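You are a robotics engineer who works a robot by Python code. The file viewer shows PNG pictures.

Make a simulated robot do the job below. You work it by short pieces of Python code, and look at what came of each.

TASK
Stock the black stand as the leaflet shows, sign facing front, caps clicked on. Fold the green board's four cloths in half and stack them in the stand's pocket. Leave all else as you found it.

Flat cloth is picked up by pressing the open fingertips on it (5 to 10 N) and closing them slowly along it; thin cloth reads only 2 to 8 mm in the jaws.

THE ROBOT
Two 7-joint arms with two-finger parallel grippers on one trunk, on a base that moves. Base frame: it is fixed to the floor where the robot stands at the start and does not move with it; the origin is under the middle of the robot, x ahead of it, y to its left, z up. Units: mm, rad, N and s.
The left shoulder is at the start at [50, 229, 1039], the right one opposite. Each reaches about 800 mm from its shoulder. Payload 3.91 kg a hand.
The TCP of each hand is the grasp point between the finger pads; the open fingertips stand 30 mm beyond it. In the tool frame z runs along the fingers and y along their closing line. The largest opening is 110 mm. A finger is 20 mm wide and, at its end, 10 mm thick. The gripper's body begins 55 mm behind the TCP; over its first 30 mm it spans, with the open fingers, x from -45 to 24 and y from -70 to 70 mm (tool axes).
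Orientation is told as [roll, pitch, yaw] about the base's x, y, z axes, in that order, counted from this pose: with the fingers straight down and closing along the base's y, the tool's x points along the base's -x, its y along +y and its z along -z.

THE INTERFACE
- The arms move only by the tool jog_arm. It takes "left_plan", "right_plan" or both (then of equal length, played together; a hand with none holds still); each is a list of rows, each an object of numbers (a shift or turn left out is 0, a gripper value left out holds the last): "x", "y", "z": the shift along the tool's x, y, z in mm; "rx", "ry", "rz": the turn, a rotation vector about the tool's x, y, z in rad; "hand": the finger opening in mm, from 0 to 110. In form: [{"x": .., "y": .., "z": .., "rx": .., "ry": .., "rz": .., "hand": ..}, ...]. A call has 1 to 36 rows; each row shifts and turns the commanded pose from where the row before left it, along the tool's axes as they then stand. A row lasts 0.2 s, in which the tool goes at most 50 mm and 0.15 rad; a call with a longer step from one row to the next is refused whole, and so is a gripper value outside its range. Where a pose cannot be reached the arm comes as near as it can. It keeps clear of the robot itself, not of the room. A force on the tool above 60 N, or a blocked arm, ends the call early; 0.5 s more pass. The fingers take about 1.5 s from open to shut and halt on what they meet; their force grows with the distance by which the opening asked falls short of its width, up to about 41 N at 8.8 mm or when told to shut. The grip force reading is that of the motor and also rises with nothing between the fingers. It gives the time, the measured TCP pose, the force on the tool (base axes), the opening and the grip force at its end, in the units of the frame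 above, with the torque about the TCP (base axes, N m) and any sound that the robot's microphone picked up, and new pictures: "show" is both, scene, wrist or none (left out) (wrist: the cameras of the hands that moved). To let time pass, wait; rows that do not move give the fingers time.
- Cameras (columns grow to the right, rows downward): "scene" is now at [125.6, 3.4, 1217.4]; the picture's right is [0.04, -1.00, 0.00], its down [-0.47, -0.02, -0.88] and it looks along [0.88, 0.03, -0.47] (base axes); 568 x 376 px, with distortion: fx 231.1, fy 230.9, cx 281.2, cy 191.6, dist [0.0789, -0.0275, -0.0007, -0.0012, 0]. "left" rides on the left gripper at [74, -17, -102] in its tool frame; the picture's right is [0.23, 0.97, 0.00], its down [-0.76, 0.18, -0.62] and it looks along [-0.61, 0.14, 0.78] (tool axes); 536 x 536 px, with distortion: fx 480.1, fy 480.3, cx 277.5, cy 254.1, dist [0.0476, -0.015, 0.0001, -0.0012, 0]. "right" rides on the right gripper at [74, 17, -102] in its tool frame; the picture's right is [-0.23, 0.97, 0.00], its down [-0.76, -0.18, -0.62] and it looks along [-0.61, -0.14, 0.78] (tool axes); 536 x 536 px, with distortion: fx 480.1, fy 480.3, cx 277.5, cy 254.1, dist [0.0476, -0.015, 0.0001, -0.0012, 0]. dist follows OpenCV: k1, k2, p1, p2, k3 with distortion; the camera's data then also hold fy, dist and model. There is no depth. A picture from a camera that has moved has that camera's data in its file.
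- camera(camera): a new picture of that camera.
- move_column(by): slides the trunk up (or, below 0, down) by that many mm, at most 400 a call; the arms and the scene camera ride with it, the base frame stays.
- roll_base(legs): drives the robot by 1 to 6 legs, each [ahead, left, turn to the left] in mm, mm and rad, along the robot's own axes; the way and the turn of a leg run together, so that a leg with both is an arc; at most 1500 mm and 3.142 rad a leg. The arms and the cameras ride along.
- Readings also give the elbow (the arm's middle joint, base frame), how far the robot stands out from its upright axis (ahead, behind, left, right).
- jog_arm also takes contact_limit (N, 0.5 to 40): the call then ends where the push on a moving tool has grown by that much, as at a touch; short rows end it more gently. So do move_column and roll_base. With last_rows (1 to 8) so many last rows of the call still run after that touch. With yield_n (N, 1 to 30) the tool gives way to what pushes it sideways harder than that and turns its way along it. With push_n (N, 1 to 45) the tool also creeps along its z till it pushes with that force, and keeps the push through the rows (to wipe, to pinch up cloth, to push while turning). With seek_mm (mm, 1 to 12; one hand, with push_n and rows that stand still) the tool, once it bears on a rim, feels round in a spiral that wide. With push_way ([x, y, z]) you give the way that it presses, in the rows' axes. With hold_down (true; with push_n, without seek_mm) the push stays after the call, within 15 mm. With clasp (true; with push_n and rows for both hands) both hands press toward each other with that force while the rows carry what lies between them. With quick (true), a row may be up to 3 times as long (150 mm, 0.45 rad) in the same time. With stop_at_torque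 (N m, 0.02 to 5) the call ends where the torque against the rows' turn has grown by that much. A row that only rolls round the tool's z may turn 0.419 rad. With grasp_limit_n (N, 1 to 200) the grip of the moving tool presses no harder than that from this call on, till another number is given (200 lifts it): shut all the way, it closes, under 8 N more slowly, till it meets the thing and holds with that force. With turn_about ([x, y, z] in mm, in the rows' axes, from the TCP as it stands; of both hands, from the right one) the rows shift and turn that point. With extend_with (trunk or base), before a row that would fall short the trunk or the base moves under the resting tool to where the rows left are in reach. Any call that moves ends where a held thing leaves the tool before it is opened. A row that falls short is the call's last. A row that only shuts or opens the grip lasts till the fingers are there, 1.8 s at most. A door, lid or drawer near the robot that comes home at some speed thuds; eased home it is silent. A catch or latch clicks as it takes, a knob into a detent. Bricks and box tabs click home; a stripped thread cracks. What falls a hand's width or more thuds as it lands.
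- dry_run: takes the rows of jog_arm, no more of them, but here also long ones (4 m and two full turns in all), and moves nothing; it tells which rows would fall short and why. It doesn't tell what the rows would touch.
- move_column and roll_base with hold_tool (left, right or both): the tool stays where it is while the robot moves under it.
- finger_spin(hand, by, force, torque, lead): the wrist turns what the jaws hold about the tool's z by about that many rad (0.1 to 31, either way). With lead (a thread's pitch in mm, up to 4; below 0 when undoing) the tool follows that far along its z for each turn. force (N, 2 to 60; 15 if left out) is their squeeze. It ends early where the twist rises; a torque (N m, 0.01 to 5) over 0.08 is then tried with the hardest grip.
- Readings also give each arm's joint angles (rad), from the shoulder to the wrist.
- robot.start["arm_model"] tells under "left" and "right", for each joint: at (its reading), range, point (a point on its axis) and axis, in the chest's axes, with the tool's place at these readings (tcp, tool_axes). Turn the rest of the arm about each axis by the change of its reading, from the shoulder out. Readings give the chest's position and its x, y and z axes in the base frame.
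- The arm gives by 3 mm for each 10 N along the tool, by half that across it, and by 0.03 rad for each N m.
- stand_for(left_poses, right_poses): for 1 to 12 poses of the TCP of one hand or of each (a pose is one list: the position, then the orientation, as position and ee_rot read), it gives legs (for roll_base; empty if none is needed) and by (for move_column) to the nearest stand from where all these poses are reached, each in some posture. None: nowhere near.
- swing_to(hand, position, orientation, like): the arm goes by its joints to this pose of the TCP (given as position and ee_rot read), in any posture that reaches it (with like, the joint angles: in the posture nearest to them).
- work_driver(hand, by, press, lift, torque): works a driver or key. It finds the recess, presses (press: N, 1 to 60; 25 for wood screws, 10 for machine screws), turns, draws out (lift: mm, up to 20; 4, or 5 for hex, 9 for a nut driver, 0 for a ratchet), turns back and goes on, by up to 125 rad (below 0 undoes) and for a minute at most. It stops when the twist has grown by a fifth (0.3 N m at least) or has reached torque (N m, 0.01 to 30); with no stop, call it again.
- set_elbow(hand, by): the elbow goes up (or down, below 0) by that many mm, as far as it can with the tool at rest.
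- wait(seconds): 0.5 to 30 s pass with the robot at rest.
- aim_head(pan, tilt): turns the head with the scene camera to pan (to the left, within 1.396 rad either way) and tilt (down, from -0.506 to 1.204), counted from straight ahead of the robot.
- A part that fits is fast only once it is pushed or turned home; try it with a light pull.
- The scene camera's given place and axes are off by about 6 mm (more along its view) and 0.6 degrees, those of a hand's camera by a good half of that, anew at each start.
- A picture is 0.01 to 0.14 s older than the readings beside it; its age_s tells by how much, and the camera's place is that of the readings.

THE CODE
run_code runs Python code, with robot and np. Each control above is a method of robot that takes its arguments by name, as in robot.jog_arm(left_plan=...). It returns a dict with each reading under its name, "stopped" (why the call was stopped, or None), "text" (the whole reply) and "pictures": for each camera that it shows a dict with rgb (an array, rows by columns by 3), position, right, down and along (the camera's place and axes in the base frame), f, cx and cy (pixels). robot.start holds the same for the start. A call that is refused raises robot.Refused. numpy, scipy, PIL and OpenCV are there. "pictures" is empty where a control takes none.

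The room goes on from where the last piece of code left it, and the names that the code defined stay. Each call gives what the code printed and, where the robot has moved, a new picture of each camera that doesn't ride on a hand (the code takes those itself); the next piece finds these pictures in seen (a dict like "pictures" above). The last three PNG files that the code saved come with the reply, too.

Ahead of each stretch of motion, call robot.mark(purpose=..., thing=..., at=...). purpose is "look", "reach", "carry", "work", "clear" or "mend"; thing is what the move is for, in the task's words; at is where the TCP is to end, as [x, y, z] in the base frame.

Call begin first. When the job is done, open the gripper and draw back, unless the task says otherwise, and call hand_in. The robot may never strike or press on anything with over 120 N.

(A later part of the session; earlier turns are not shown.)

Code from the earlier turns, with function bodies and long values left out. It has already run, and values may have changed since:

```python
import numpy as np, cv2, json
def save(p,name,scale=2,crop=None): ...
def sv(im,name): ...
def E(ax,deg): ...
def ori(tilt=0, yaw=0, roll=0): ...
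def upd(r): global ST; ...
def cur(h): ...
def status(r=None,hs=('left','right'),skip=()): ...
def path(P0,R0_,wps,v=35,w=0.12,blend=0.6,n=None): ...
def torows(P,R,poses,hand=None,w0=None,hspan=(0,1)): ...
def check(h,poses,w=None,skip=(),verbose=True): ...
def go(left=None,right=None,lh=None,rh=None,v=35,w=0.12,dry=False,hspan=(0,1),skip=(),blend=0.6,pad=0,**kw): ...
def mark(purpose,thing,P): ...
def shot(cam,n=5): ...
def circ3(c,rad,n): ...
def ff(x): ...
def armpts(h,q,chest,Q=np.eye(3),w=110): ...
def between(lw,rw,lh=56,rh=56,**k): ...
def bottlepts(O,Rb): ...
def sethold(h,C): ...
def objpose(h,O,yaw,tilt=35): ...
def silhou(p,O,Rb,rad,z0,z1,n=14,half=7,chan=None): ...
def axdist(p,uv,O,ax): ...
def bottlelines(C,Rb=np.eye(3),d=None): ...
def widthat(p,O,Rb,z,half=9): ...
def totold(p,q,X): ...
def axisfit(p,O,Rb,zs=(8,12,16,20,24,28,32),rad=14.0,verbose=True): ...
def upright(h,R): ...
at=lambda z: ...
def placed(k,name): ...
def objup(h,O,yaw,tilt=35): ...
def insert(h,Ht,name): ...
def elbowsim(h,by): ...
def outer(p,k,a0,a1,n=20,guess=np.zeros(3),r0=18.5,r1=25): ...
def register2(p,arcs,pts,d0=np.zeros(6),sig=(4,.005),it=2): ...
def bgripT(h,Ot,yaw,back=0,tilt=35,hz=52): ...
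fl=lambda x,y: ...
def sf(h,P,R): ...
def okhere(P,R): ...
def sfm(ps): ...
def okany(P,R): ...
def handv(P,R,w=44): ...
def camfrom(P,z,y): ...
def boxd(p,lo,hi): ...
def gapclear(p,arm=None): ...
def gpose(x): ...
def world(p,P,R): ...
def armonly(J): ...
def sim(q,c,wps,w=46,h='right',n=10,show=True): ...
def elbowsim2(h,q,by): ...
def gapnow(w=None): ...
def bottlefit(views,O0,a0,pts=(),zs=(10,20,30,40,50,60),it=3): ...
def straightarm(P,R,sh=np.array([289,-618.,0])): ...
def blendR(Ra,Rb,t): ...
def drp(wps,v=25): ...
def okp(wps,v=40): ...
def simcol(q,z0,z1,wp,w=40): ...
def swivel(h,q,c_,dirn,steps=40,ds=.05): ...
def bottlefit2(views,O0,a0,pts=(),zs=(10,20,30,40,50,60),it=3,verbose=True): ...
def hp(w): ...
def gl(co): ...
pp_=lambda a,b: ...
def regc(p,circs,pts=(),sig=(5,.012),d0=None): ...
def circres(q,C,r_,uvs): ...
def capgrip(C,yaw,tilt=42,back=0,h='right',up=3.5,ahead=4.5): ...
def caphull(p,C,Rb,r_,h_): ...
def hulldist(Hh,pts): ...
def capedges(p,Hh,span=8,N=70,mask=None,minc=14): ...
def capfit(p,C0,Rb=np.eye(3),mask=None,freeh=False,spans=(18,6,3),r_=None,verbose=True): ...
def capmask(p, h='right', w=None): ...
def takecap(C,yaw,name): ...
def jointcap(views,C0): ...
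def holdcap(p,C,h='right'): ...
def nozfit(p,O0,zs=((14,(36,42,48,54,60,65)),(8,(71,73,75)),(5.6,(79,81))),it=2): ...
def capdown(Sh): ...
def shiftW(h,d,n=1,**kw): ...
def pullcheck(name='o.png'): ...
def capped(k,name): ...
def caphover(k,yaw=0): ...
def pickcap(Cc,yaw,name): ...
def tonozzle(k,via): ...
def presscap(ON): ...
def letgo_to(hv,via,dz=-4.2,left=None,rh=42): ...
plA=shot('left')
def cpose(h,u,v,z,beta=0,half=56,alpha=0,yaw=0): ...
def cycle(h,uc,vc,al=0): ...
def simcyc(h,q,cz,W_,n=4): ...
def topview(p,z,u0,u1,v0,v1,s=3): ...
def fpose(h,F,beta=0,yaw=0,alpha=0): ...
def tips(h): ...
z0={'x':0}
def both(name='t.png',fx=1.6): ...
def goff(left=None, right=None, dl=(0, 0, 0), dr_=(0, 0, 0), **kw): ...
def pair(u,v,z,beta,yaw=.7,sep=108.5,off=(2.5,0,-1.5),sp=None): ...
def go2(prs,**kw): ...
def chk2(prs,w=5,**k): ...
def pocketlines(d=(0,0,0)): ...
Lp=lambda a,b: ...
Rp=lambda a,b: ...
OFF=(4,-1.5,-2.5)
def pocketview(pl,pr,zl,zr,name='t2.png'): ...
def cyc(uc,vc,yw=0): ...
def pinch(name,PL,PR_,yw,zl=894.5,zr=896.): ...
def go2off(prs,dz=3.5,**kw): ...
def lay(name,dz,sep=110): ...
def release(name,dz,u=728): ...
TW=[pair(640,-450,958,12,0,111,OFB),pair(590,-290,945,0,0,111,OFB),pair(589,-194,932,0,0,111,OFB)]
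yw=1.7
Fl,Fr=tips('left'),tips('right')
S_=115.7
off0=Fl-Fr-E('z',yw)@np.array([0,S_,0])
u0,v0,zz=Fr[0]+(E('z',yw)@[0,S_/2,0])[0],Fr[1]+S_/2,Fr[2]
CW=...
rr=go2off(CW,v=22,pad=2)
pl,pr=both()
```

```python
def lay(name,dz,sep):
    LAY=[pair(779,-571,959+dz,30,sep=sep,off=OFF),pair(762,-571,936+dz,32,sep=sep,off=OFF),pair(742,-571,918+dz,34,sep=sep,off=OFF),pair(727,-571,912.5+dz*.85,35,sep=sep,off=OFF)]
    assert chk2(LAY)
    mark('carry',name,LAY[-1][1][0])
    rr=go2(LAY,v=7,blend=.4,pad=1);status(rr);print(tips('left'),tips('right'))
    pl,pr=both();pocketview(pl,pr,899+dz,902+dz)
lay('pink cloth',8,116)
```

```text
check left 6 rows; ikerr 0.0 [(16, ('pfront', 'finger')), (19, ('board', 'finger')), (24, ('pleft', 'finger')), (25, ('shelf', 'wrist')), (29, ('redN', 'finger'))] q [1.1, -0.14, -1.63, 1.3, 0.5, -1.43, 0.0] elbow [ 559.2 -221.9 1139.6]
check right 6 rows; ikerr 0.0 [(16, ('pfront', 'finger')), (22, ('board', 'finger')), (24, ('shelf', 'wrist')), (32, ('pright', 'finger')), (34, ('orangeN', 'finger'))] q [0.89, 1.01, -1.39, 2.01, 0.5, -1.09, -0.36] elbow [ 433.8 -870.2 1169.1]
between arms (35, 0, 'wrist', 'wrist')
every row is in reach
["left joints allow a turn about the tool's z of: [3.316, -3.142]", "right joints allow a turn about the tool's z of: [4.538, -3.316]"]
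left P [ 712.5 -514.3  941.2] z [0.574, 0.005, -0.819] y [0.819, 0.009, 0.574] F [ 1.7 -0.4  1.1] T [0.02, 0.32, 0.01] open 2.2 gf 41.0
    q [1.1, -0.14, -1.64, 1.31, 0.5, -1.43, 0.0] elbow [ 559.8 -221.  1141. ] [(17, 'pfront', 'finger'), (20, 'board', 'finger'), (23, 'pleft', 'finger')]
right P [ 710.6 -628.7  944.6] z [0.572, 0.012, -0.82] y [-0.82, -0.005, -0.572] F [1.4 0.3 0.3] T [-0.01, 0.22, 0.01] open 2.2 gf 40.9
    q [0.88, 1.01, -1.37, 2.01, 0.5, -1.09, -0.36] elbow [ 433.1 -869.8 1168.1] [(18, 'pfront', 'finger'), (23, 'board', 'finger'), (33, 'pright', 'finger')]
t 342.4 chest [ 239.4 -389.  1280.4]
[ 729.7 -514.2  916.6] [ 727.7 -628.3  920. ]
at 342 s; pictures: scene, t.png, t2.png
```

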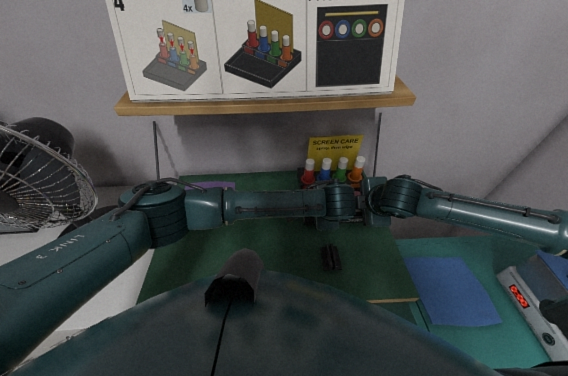

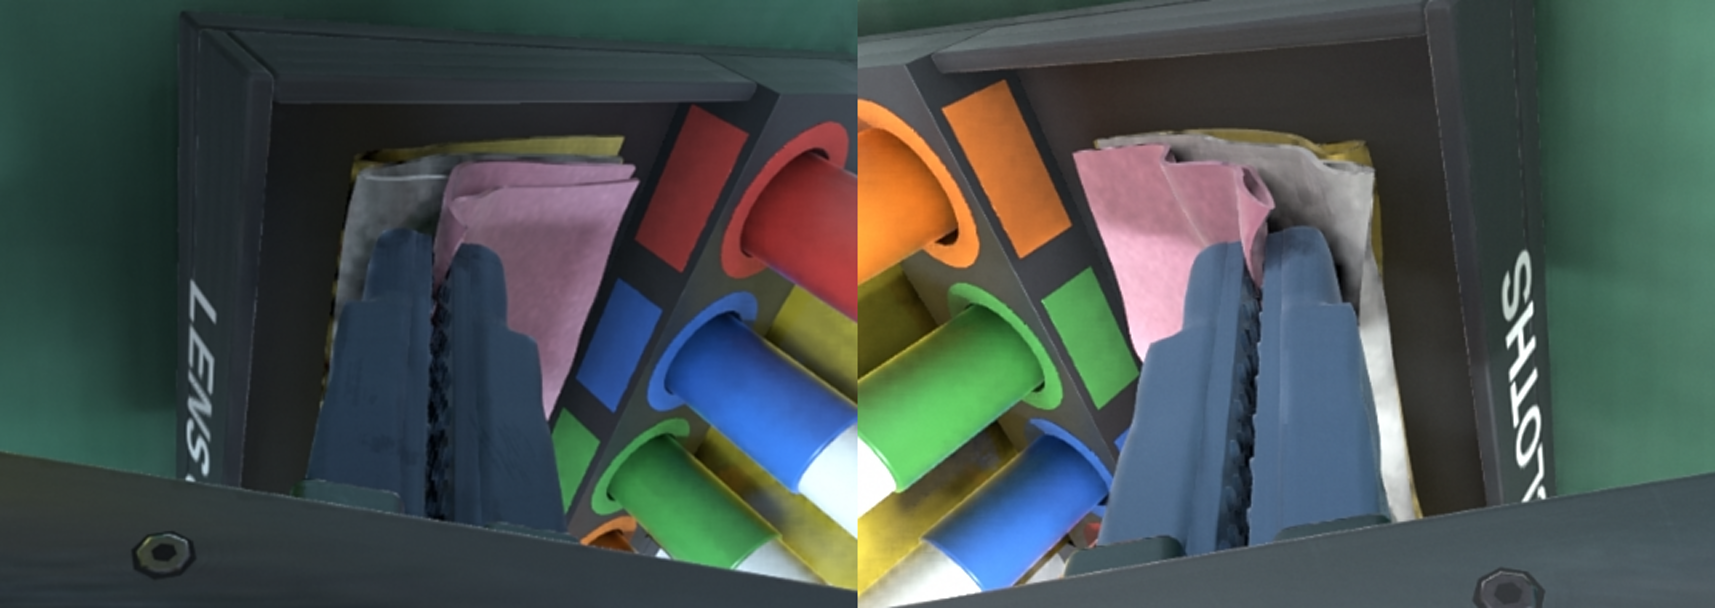

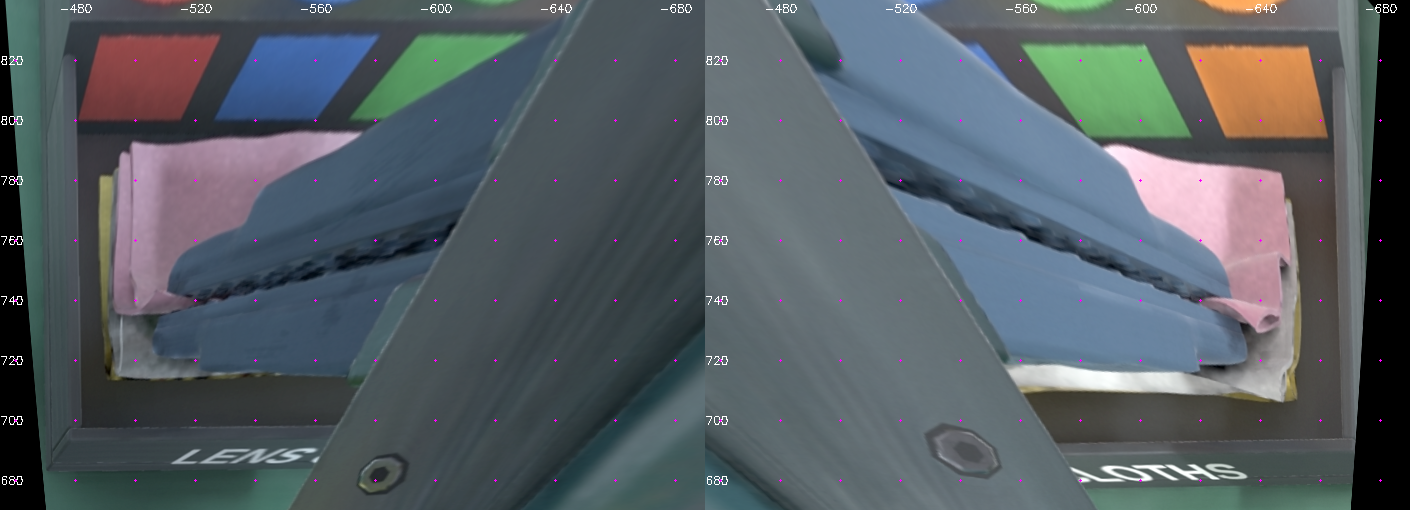

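```python
def release(name,dz,u=727,sep=116):
    mark('clear',name,pair(700,-571,968,28,off=OFF)[1][0])
    rr=upd(robot.jog_arm(left_plan=[{'hand':13},z0],right_plan=[{'hand':13},z0]))
    rr=go2([pair(u-7,-571,918+dz,35,sep=sep,off=OFF,sp=4),pair(707,-571,935+dz,35,sep=sep,off=OFF,sp=8),pair(700,-571,968,28,sep=sep,off=OFF)],v=12,blend=.4,pad=1);status(rr)
    pl,pr=both();pocketview(pl,pr,899+dz,902+dz)
release('pink cloth',8)
ps_=shot('scene')
sv(topview(plA,894.5,640,900,-330,-80,2.5),'t3.png')
```

```text
["left joints allow a turn about the tool's z of: [3.316, -3.142]", "right joints allow a turn about the tool's z of: [4.538, -2.793]"]
left P [ 689.  -514.8  992.3] z [0.468, 0.003, -0.884] y [0.884, 0.016, 0.468] F [ 1.2 -0.1  0.6] T [0.03, 0.18, 0.01] open 13.2 gf 0.1
    q [1.15, -0.12, -1.52, 1.43, 0.66, -1.59, -0.04] elbow [ 568.4 -216.7 1157. ] [(44, 'pfront', 'finger'), (53, 'pleft', 'finger'), (67, 'board', 'finger')]
right P [ 686.1 -629.5  993.8] z [0.476, 0.002, -0.879] y [-0.879, -0.018, -0.476] F [0.9 0.  0.3] T [-0.01, 0.14, 0.0] open 13.2 gf 0.1
    q [0.98, 1.07, -1.32, 2.14, 0.75, -1.26, -0.45] elbow [ 430.9 -879.8 1192.1] [(46, 'pfront', 'finger'), (57, 'pright', 'finger'), (69, 'board', 'finger')]
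t 345.4 chest [ 239.4 -389.  1280.4]
at 345 s; pictures: scene, t.png, t2.png, t3.png
```

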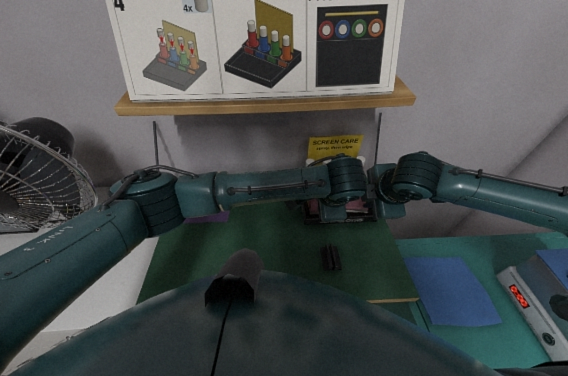

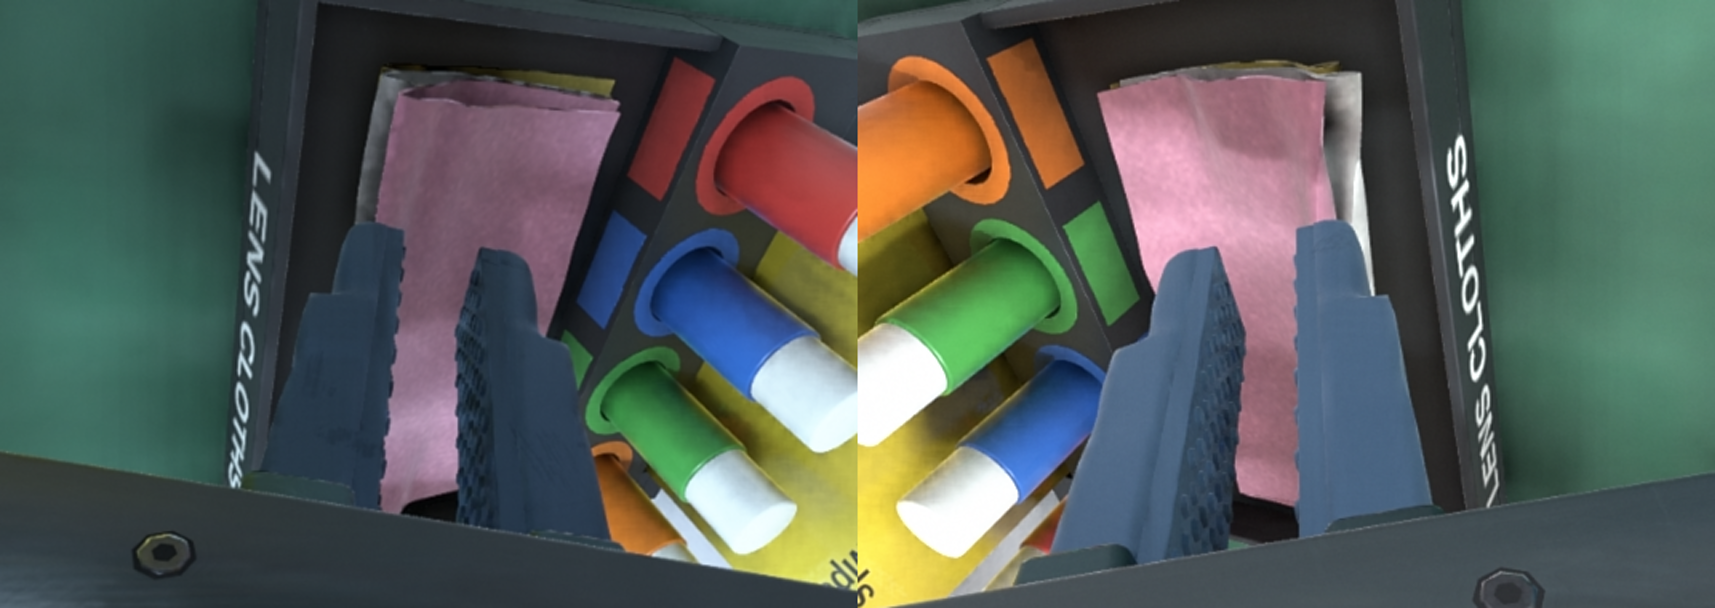

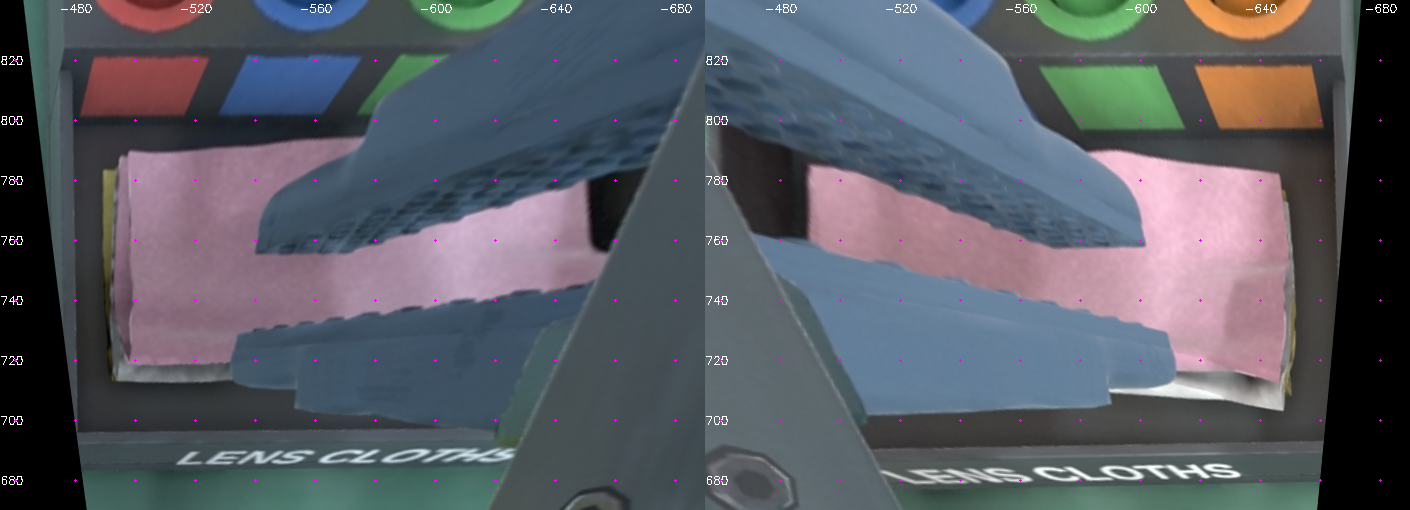

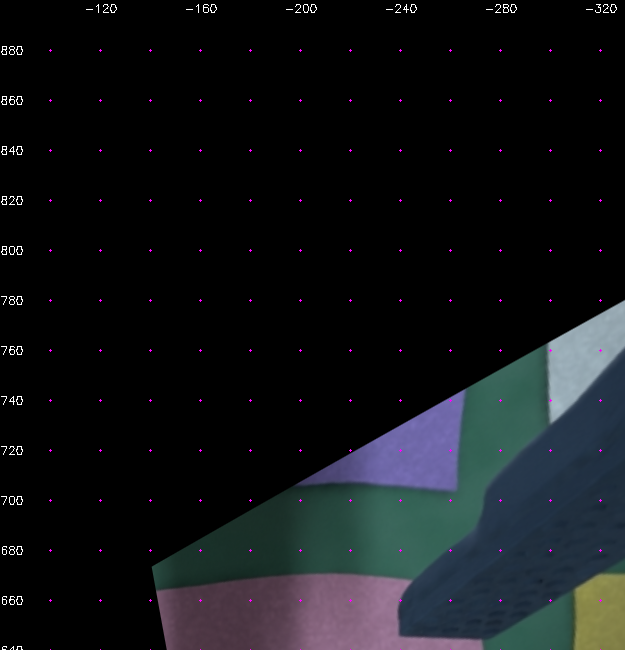

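```python
LW=[fpose('left',(655,-380,958),10),fpose('left',(625,-230,945),0)]
RWP=[fpose('right',(705,-510,958),16),fpose('right',(755,-370,938),4,alpha=14),fpose('right',(780,-252,918),0,alpha=30)]
check('left',path(*cur('left'),LW,25),44);check('right',path(*cur('right'),RWP,25),76);between(LW,RWP,lh=44,rh=76,v=25)
DR=[fpose('right',(780,-250,900),0,alpha=30),fpose('right',(780,-320,898),0,alpha=16),fpose('right',(780,-385,896),0,alpha=0),fpose('right',(780,-425,896),0)]
check('right',path(*cur('right'),RWP+DR,25),76,skip=('board',))
go(left=LW,right=RWP+DR,v=40,dry=True)
```

```text
check left 14 rows; ikerr 0.0 [(28, ('fan', 'upper')), (39, ('pfront', 'finger')), (42, ('pleft', 'finger')), (49, ('shelf', 'wrist')), (51, ('fan', 'fore'))] q [1.02, 0.76, -1.31, 2.0, 1.16, -1.61, -0.39] elbow [ 493.6   40.3 1159.9]
check right 17 rows; ikerr 0.0 [(19, ('shelf', 'wrist')), (22, ('board', 'finger')), (30, ('pfront', 'finger')), (30, ('pleft', 'finger')), (49, ('leaflet', 'wrist'))] q [1.06, -0.11, -1.14, 0.79, 1.27, -1.15, -0.86] elbow [ 561.1 -566.1 1137.7]
between arms (12, 4, 'wrist', 'wrist')
check right 25 rows; ikerr 0.0 [(19, ('shelf', 'wrist')), (28, ('pfront', 'finger')), (28, ('pleft', 'finger')), (38, ('stand', 'finger')), (43, ('redN', 'body'))] q [1.13, 0.14, -1.35, 1.02, 1.12, -1.48, -0.71] elbow [ 572.5 -639.5 1153. ]
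check left 17 rows; ikerr 0.0 [(28, ('fan', 'upper')), (44, ('pfront', 'finger')), (44, ('pleft', 'finger')), (49, ('fan', 'fore')), (49, ('shelf', 'wrist'))] q [1.02, 0.76, -1.31, 2.0, 1.16, -1.61, -0.39] elbow [ 493.6   40.4 1160. ]
check right 17 rows; ikerr 0.0 [(3, ('board', 'finger')), (19, ('shelf', 'wrist')), (33, ('pleft', 'finger')), (36, ('pfront', 'finger')), (40, ('stand', 'finger'))] q [1.13, 0.14, -1.35, 1.02, 1.12, -1.48, -0.71] elbow [ 572.6 -639.6 1153.3]
right hand would fall short: row 4 (row 4: the arm would meet the other arm; short by 39.0 mm and 0.07 rad; another posture of the arm reaches the last pose; with extend_with the robot looks for a place from which the rows are in reach)
at 345 s; pictures: scene
```

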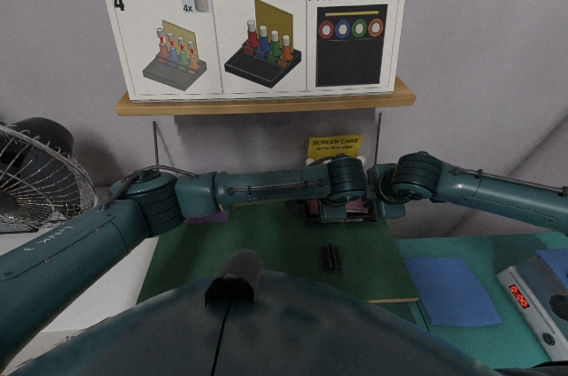

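```python
LW=[fpose('left',(655,-380,958),10)+(42,),fpose('left',(625,-230,945),0)+(20,)]
between(LW,RWP,lh=44,rh=76,v=25)
N=max(len(path(*cur(h),x,25)) for h,x in (('left',LW),('right',RWP)))
t=robot.dry_run(left_plan=torows(*cur('left'),path(*cur('left'),LW,25,n=N)),right_plan=torows(*cur('right'),path(*cur('right'),RWP,25,n=N)))['text'];print(t);assert 'every row' in t
mark('reach','purple cloth',RWP[-1][0])
rr=go(left=LW,right=RWP,v=25,lh=44,rh=76,hspan=(.3,1),pad=1);status(rr);print(tips('left'),tips('right'))
pl,pr=both();ps_=shot('scene')
sv(np.hstack([topview(pr,896,680,890,-300,-90,3),topview(ps_,893,680,890,-300,-90,3)]),'t2.png')
```

```text
between arms (36, 0, 'wrist', 'wrist')
every row is in reach
["left joints allow a turn about the tool's z of: [2.618, -3.665]", "right joints allow a turn about the tool's z of: [4.014, -2.094]"]
left P [ 625.  -229.5  975.7] z [0.004, 0.002, -1.0] y [1.0, -0.004, 0.004] F [-0.2 -0.2  0. ] T [0.02, -0.03, 0.0] open 44.2 gf 0.1
    q [1.02, 0.76, -1.31, 2.01, 1.16, -1.62, -0.39] elbow [ 493.6   40.7 1160.1] [(48, 'shelf', 'wrist'), (50, 'fan', 'fore'), (53, 'board', 'finger')]
right P [ 780.4 -266.6  944.4] z [-0.004, 0.501, -0.865] y [-1.0, 0.0, 0.004] F [-0.6 -0.  -0.6] T [0.06, -0.09, -0.05] open 76.3 gf 0.0
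    q [1.05, -0.11, -1.12, 0.78, 1.26, -1.16, -0.87] elbow [ 560.2 -564.1 1136. ] [(22, 'board', 'finger'), (63, 'shelf', 'fore'), (67, 'wall', 'body')]
t 349.2 chest [ 239.4 -389.1 1279.5]
[ 625.1 -229.5  945.7] [ 780.3 -251.6  918.4]
at 349 s; pictures: scene, t.png, t2.png
```

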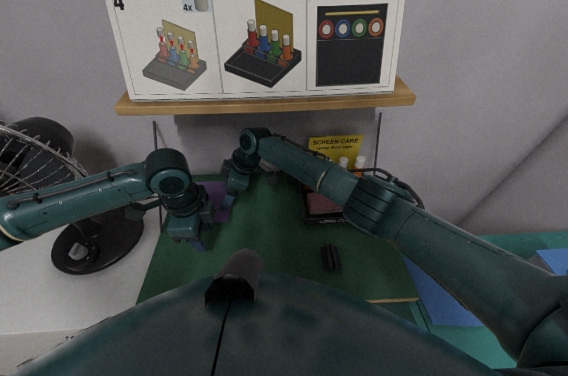

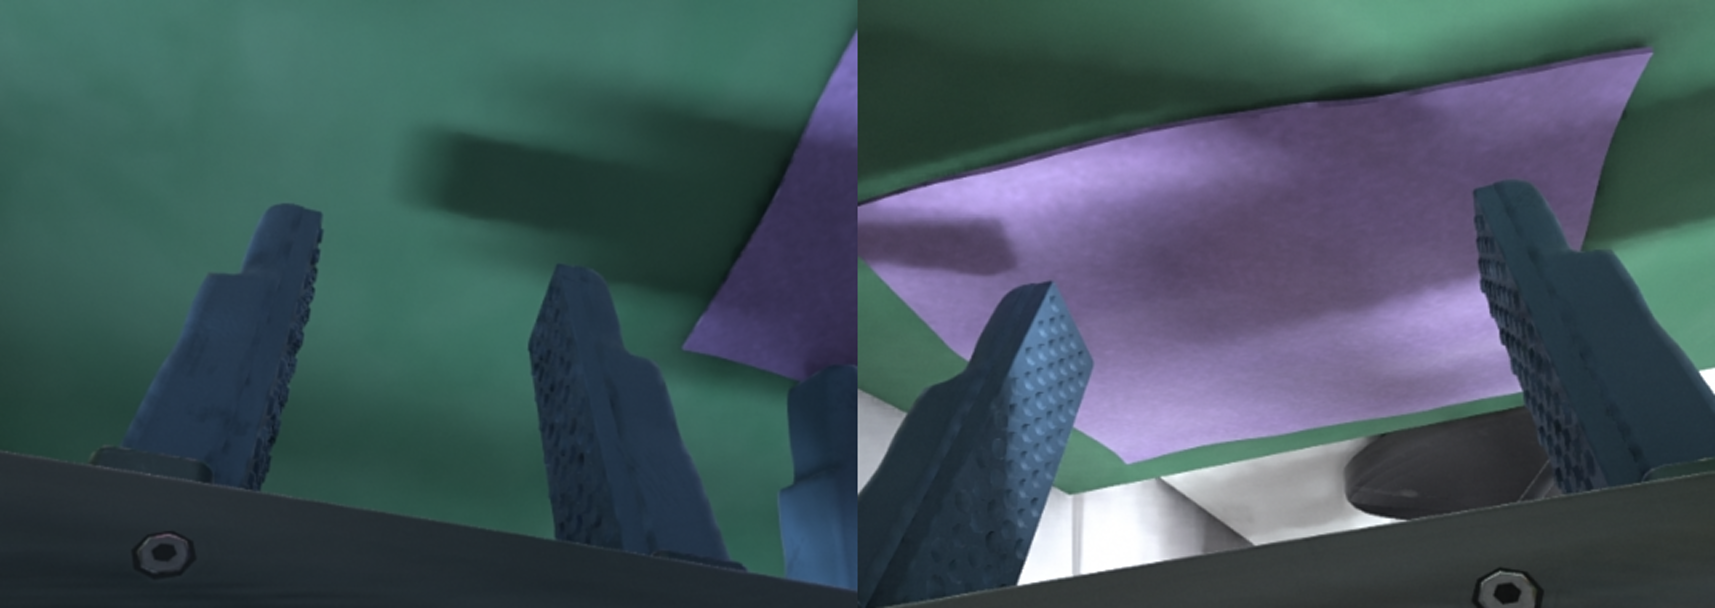

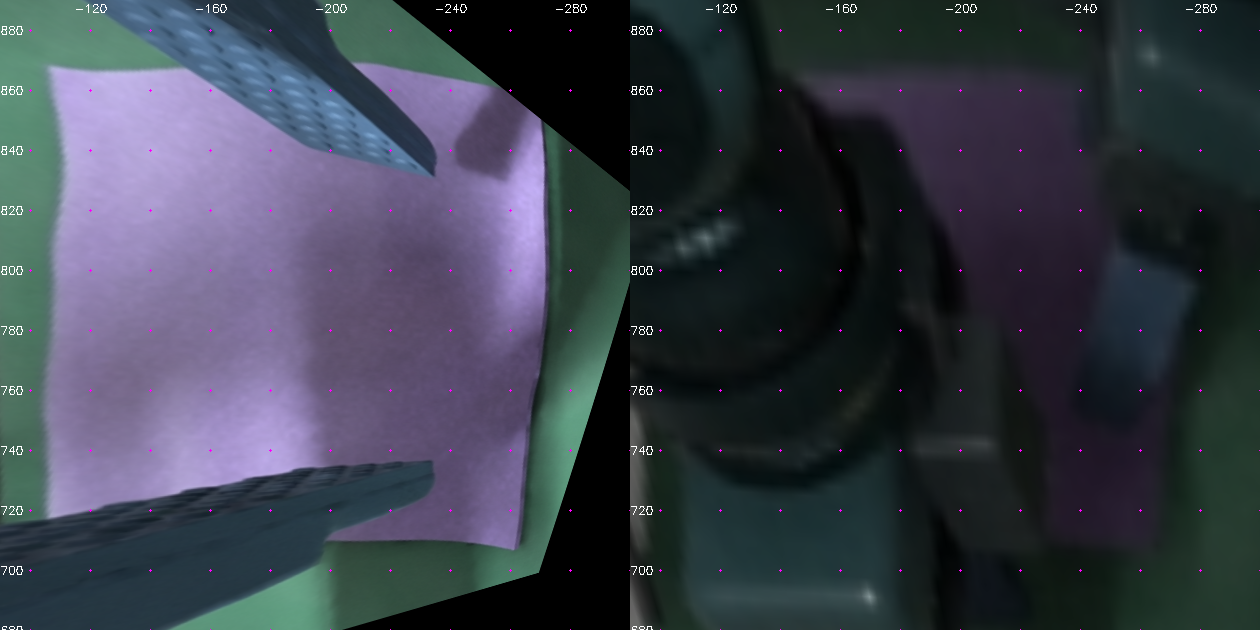

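```python
def epose(u,v,z,al):
    R=ori(al,90);return np.array([u,v,z],float)-R@np.array([10,0,30.]),R
mark('reach','purple cloth',epose(783,-252,896,30)[0])
go(right=[epose(783,-252,902,30)],v=10,pad=1)
rr=go(right=[epose(783,-252,887,30)],v=3,contact_limit=2.5,pad=1);P,R=cur('right');Cn=P+R@np.array([10,0,30.]);print(rr['stopped'],Cn)
assert rr['stopped']
zc=Cn[2]
DR=[epose(783,-320,zc,17),epose(784,-390,zc,2),epose(785,-438,zc,1)]
ps2=path(*cur('right'),DR,12,.06,.6);print(len(ps2));check('right',ps2,76,skip=('board',))
mark('carry','purple cloth',DR[-1][0])
rr=upd(robot.jog_arm(right_plan=[z0]*3+torows(*cur('right'),ps2)+[z0],push_n=5));status(rr,('right',),skip=('board',));print(tips('right'))
pr=shot('right');ps_=shot('scene');save(pr,'r.png',2)
sv(np.hstack([topview(pr,895,680,890,-480,-270,3),topview(ps_,893,680,890,-480,-270,3)]),'t2.png')
```

```text
stopped in row 5 (right hand): the force on the tool changed by as much as was asked; the commanded pose now lies on the row's line, as far along as the tool got [ 783.3 -252.1  897. ]
16
check right 16 rows; ikerr 0.0 [(34, ('stand', 'finger')), (36, ('pleft', 'finger')), (39, ('redN', 'body')), (44, ('red', 'body')), (48, ('shelf', 'fore'))] q [1.12, 0.14, -1.31, 1.01, 1.11, -1.48, -0.74] elbow [ 571.4 -640.9 1150.1]
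["right joints allow a turn about the tool's z of: [4.189, -2.269]"]
right P [ 785.6 -421.7  925.1] z [0.005, 0.026, -1.0] y [-1.0, 0.002, -0.005] F [0.5 3.4 5. ] T [0.07, 0.19, -0.05] open 76.3 gf 0.1
    q [1.1, 0.12, -1.27, 0.99, 1.07, -1.48, -0.75] elbow [ 569.4 -634.8 1145. ] [(41, 'stand', 'finger'), (42, 'pleft', 'finger'), (45, 'redN', 'body')]
t 355.9 chest [ 239.1 -388.8 1279.5]
[ 785.7 -420.9  895.1]
at 356 s; pictures: scene, r.png, t2.png
```

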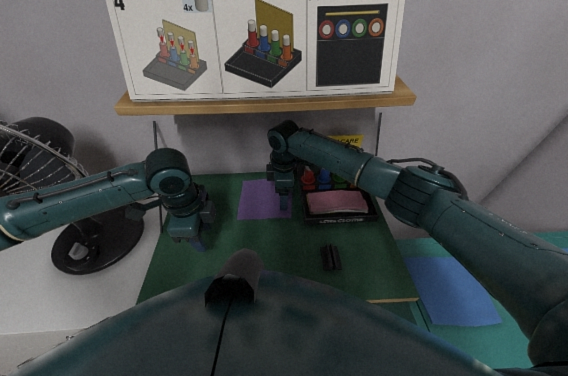

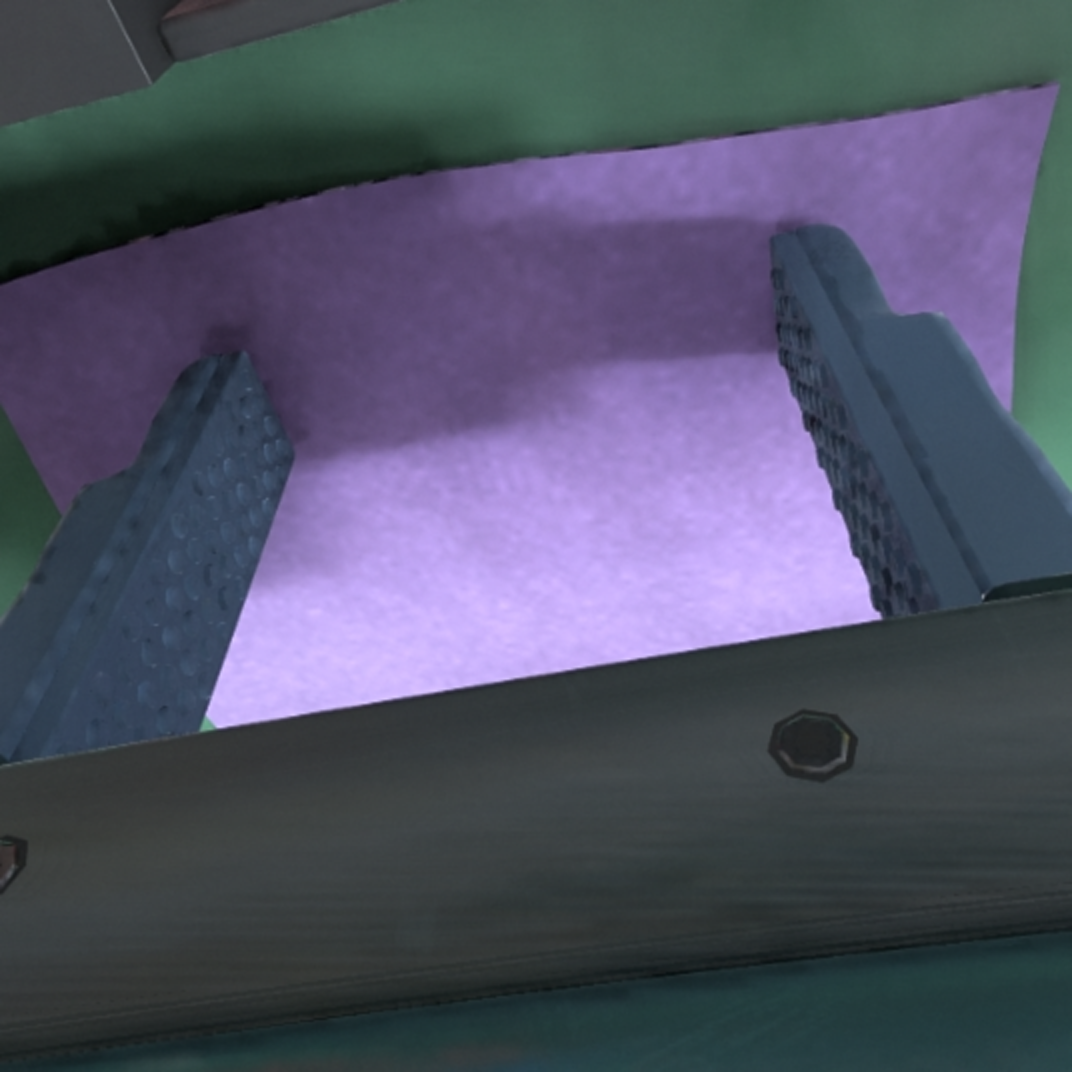

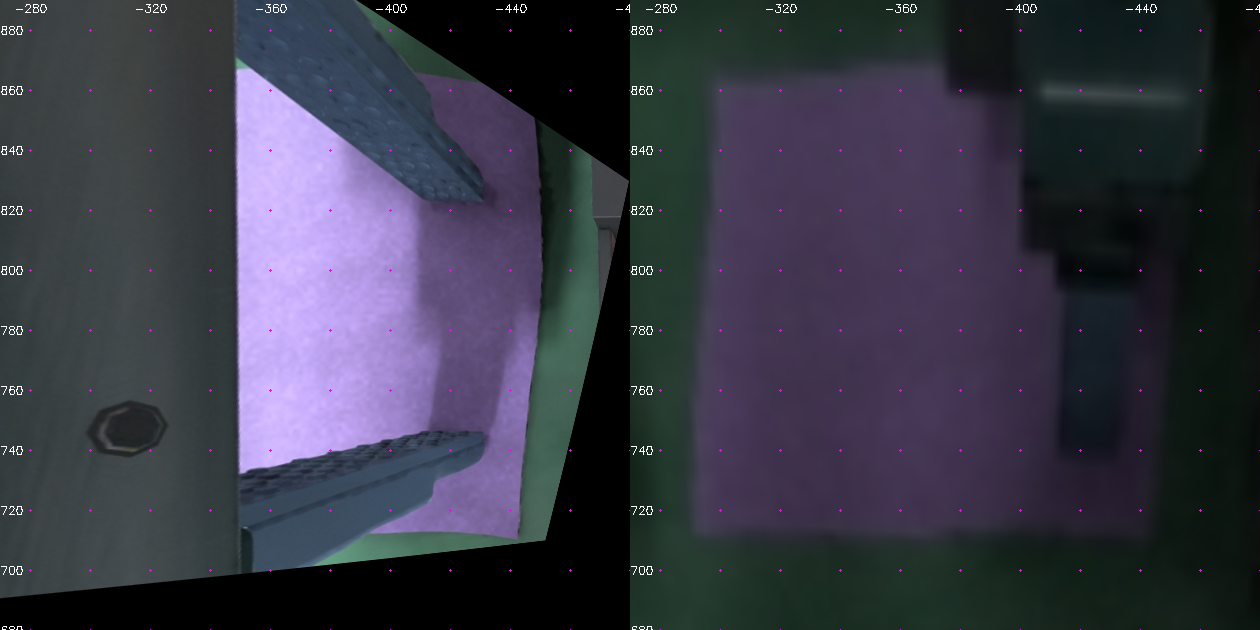

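```python
LW=[fpose('left',(700,-290,940),3),fpose('left',(789,-313,923),0,-2)]
Fr=tips('right');RWP=[fpose('right',Fr+[0,1,14],0,0,alpha=1),fpose('right',(786,-428,927),0,-2)]
check('left',path(*cur('left'),LW,22),44);between(LW,RWP,lh=44,rh=76,v=22)
N=max(len(path(*cur(h),x,22)) for h,x in (('left',LW),('right',RWP)))
t=robot.dry_run(left_plan=torows(*cur('left'),path(*cur('left'),LW,22,n=N)),right_plan=torows(*cur('right'),path(*cur('right'),RWP,22,n=N)))['text'];print(t);assert 'every row' in t
mark('reach','purple cloth',LW[-1][0])
rr=go(left=LW,right=RWP,v=22,lh=44,rh=44,hspan=(.5,1),pad=2);status(rr);print(tips('left'),tips('right'))
pl,pr=both()
sv(np.hstack([topview(pl,893.9,690,890,-430,-270),topview(pr,894.9,690,890,-475,-315)]),'t2.png')
```

```text
check left 11 rows; ikerr 0.0 [(23, ('fan', 'upper')), (23, ('shelf', 'wrist')), (29, ('shelf', 'fore')), (31, ('board', 'finger')), (35, ('fan', 'fore'))] q [1.17, 0.23, -1.33, 1.1, 1.16, -1.52, -0.78] elbow [ 572.4 -105.7 1165.5]
between arms (35, 10, 'wrist', 'wrist')
every row is in reach
["left joints allow a turn about the tool's z of: [2.269, -4.363]", "right joints allow a turn about the tool's z of: [4.189, -2.269]"]
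left P [ 789.  -313.4  953. ] z [0.003, 0.003, -1.0] y [1.0, -0.031, 0.003] F [-0.6 -0.1 -0.2] T [0.02, -0.06, 0.01] open 44.2 gf 0.2
    q [1.17, 0.23, -1.31, 1.1, 1.14, -1.53, -0.78] elbow [ 572.3 -106.5 1164. ] [(30, 'shelf', 'fore'), (31, 'board', 'finger'), (35, 'fan', 'upper')]
right P [ 786.  -430.4  953.6] z [-0.004, -0.01, -1.0] y [-0.999, 0.033, 0.004] F [ 0.9 -0.4  0.6] T [0.05, 0.13, 0.0] open 44.4 gf 0.0
    q [1.14, 0.14, -1.25, 1.05, 1.08, -1.57, -0.7] elbow [ 573.5 -641.5 1156. ] [(31, 'board', 'finger'), (32, 'stand', 'finger'), (34, 'pleft', 'finger')]
t 358.7 chest [ 239.4 -389.1 1279.5]
[ 789.1 -313.3  923. ] [ 785.8 -430.7  923.6]
at 359 s; pictures: scene, t.png, t2.png
```

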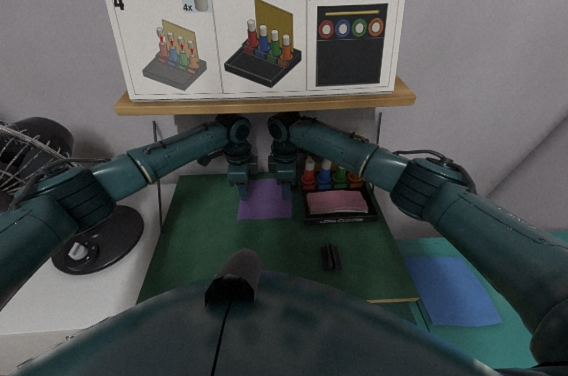

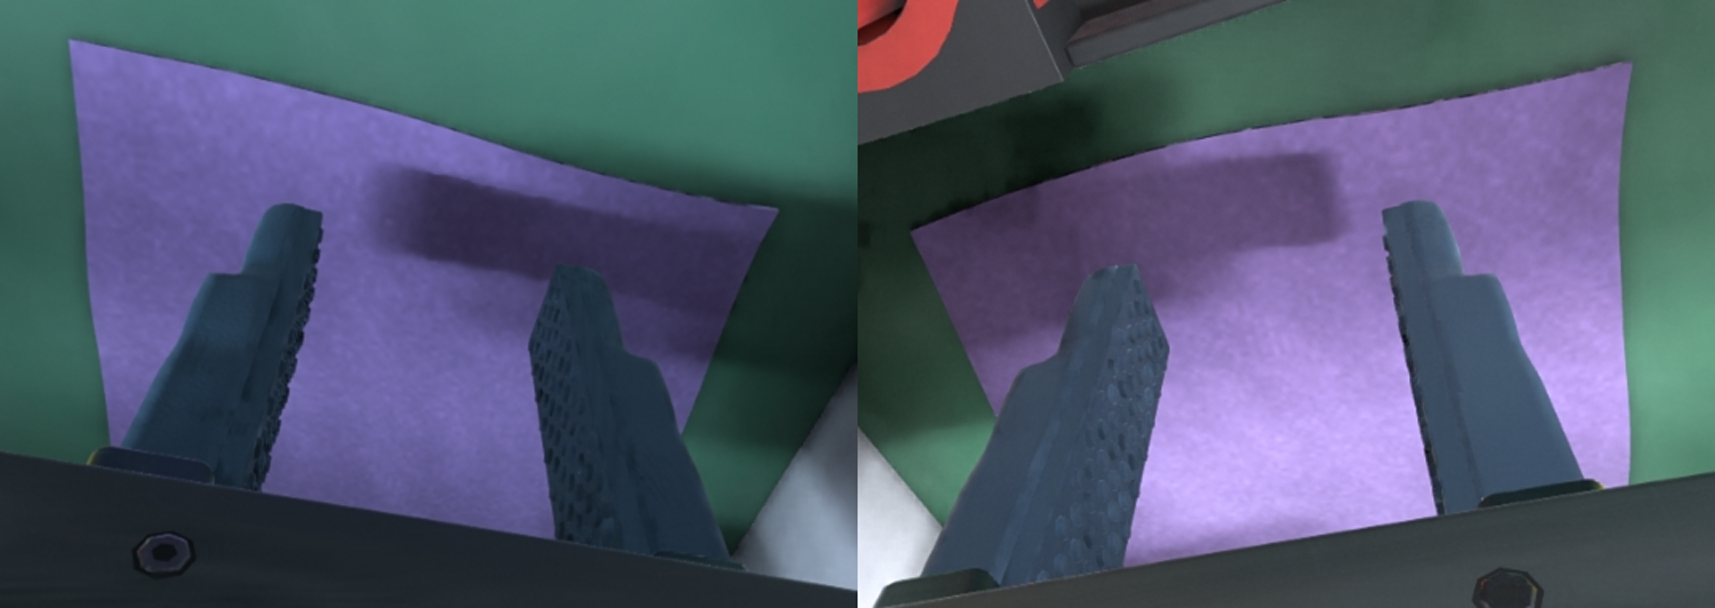

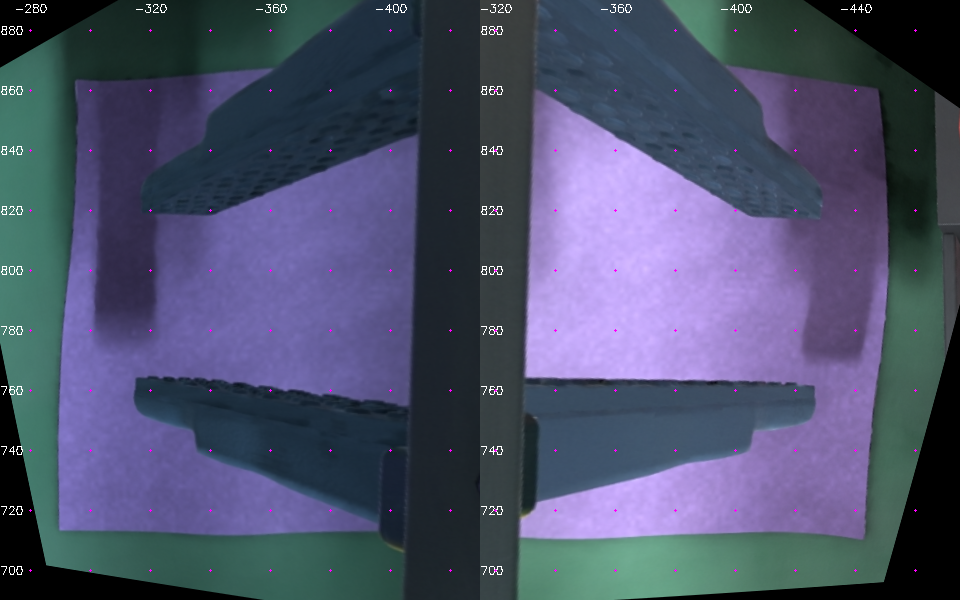

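```python
yw=-.8
pinch('purple cloth',(788.3,-313),(786.8,-428.5),yw,zl=894,zr=895.2)
```

```text
stopped in row 5 (left hand): the force  [ 788.4 -313.1  894.3] [ 786.7 -428.   895.3]
left [-0.1  0.8  7.5] [ 0.1  0.1 -0. ] [ 0. -0.  0.] [ 788.4 -313.1  894. ]
right [-0.2 -1.1  5.7] [-0.1 -0.1 -0. ] [-0. -0.  0.] [ 786.8 -428.   895. ]
["left joints allow a turn about the tool's z of: [2.269, -4.363]", "right joints allow a turn about the tool's z of: [4.189, -2.269]"]
left P [ 788.1 -314.1  924. ] z [0.002, -0.002, -1.0] y [1.0, -0.02, 0.002] F [ 0.  -0.5  6.6] T [0.03, 0.02, 0.0] open 2.6 gf 5.1
    q [1.12, 0.21, -1.32, 1.04, 1.12, -1.48, -0.8] elbow [ 567.  -113.4 1149.8] [(42, 'fan', 'upper'), (51, 'shelf', 'fore'), (59, 'wall', 'body')]
right P [ 786.5 -427.5  925.3] z [0.004, 0.007, -1.0] y [-1.0, 0.012, -0.004] F [0.1 0.6 7.9] T [0.01, 0.07, 0.0] open 4.3 gf 10.7
    q [1.1, 0.12, -1.26, 0.98, 1.05, -1.5, -0.75] elbow [ 568.9 -633.5 1144.1] [(37, 'pleft', 'finger'), (37, 'stand', 'finger'), (40, 'redN', 'body')]
t 371.6 chest [ 238.2 -389.1 1279.5]
[ 788.1 -314.1  894. ] [ 786.6 -427.3  895.3]
at 372 s; pictures: scene, t.png, t2.png
```

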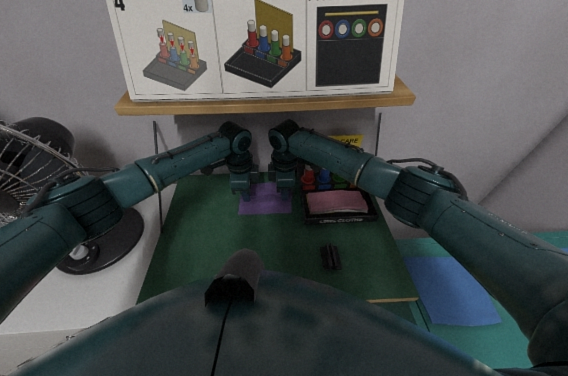

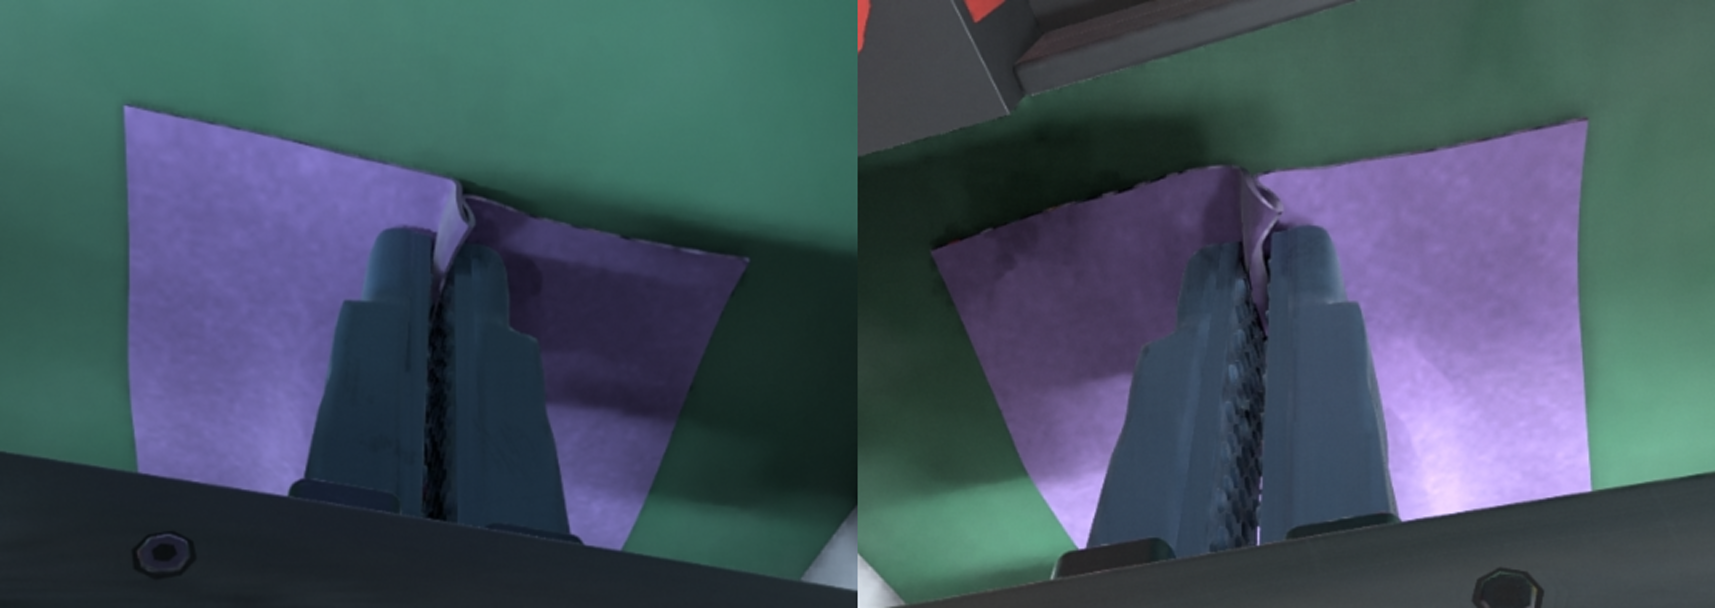

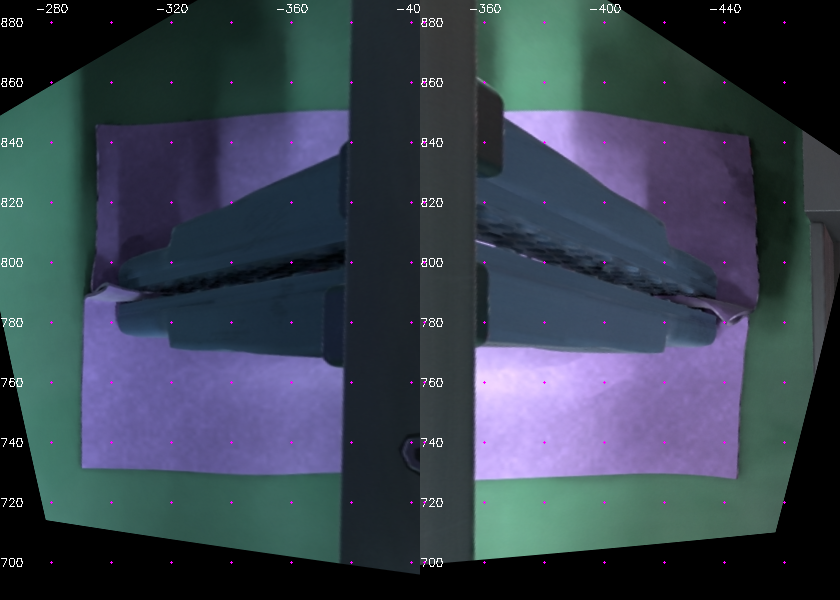

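```python
Fl,Fr=tips('left'),tips('right');S_=114;off0=Fl-Fr-E('z',yw)@np.array([0,S_,0])
u0,v0,zz=Fr[0]+(E('z',yw)@[0,S_/2,0])[0],Fr[1]+S_/2,Fr[2]
print(Fl,Fr,off0,u0,v0,zz,yw)
CW=[pair(u0,v0,zz+18,2,yw,S_,off0,sp=7),pair(u0-10,v0,945,14,yw,S_,off0,sp=12),pair(754,v0-4,982,28,0,S_,(2,0,-1.5),sp=12),pair(752,-500,984,30,.7,S_+.5,OFF),pair(783,-571,981,31,sep=S_+.5,off=OFF,sp=14)]
print(chk2(CW))
import inspect
print(CW[0])
```

```text
[ 788.1 -314.1  894. ] [ 786.6 -427.3  895.3] [-0.  -0.8 -1.3] 787.3725271944155 -370.33390927666755 895.3009749907987 -0.8
check left 23 rows; ikerr 0.0 [(4, ('board', 'finger')), (15, ('shelf', 'wrist')), (24, ('fan', 'upper')), (28, ('redN', 'finger')), (34, ('shelf', 'fore'))] q [1.19, -0.18, -1.43, 1.13, 0.62, -1.44, -0.25] elbow [ 568.4 -234.8 1169.8]
check right 23 rows; ikerr 0.0 [(5, ('board', 'finger')), (14, ('shelf', 'wrist')), (34, ('orangeN', 'finger')), (37, ('greenN', 'finger')), (37, ('pleft', 'finger'))] q [1.05, 0.92, -1.26, 1.86, 0.8, -1.22, -0.6] elbow [ 468.8 -852.3 1183.6]
between arms (33, 3, 'wrist', 'wrist')
every row is in reach
True
((array([ 787.1, -314.1,  942. ]), array([[ 0.,  1.,  0.],
       [ 1., -0., -0.],
       [-0.,  0., -1.]]), 7), (array([ 785.5, -427.3,  943.3]), array([[-0., -1.,  0.],
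       [-1.,  0., -0.],
       [-0., -0., -1.]]), 7))
at 372 s; pictures: scene
```

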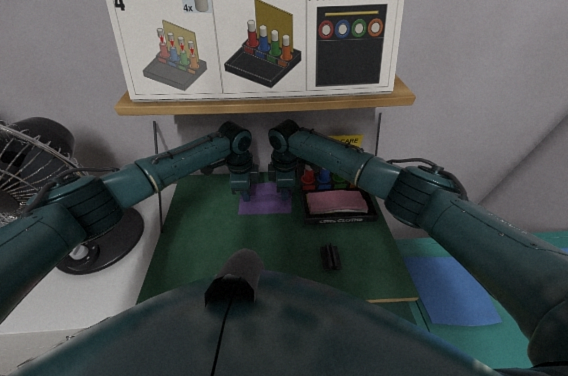

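```python
mark('carry','purple cloth',CW[-1][1][0]); rr=go2off(CW,v=20,pad=2); status(rr); print(tips('left'),tips('right')); both()
```

```text
["left joints allow a turn about the tool's z of: [2.967, -2.618]", "right joints allow a turn about the tool's z of: [4.712, -2.618]"]
left P [ 772.1 -514.5 1003.8] z [0.511, 0.004, -0.86] y [0.86, 0.013, 0.511] F [ 1.6 -2.1  0.5] T [-0.01, 0.26, -0.01] open 2.2 gf 41.4
    q [1.18, -0.18, -1.42, 1.13, 0.61, -1.44, -0.26] elbow [ 568.9 -234.2 1168. ] [(18, 'shelf', 'wrist'), (27, 'redN', 'finger'), (33, 'red', 'finger')]
right P [ 769.  -628.3 1007.5] z [0.511, 0.001, -0.86] y [-0.86, -0.012, -0.511] F [0.8 2.3 0.8] T [-0.02, 0.2, 0.01] open 2.2 gf 41.4
    q [1.04, 0.91, -1.25, 1.86, 0.8, -1.23, -0.61] elbow [ 470.4 -851.1 1181.9] [(16, 'shelf', 'wrist'), (34, 'orangeN', 'finger'), (37, 'greenN', 'finger')]
t 376.9 chest [ 239.4 -388.7 1279.8]
[ 787.5 -514.4  978. ] [ 784.3 -628.2  981.7]
at 377 s; pictures: scene, t.png
```

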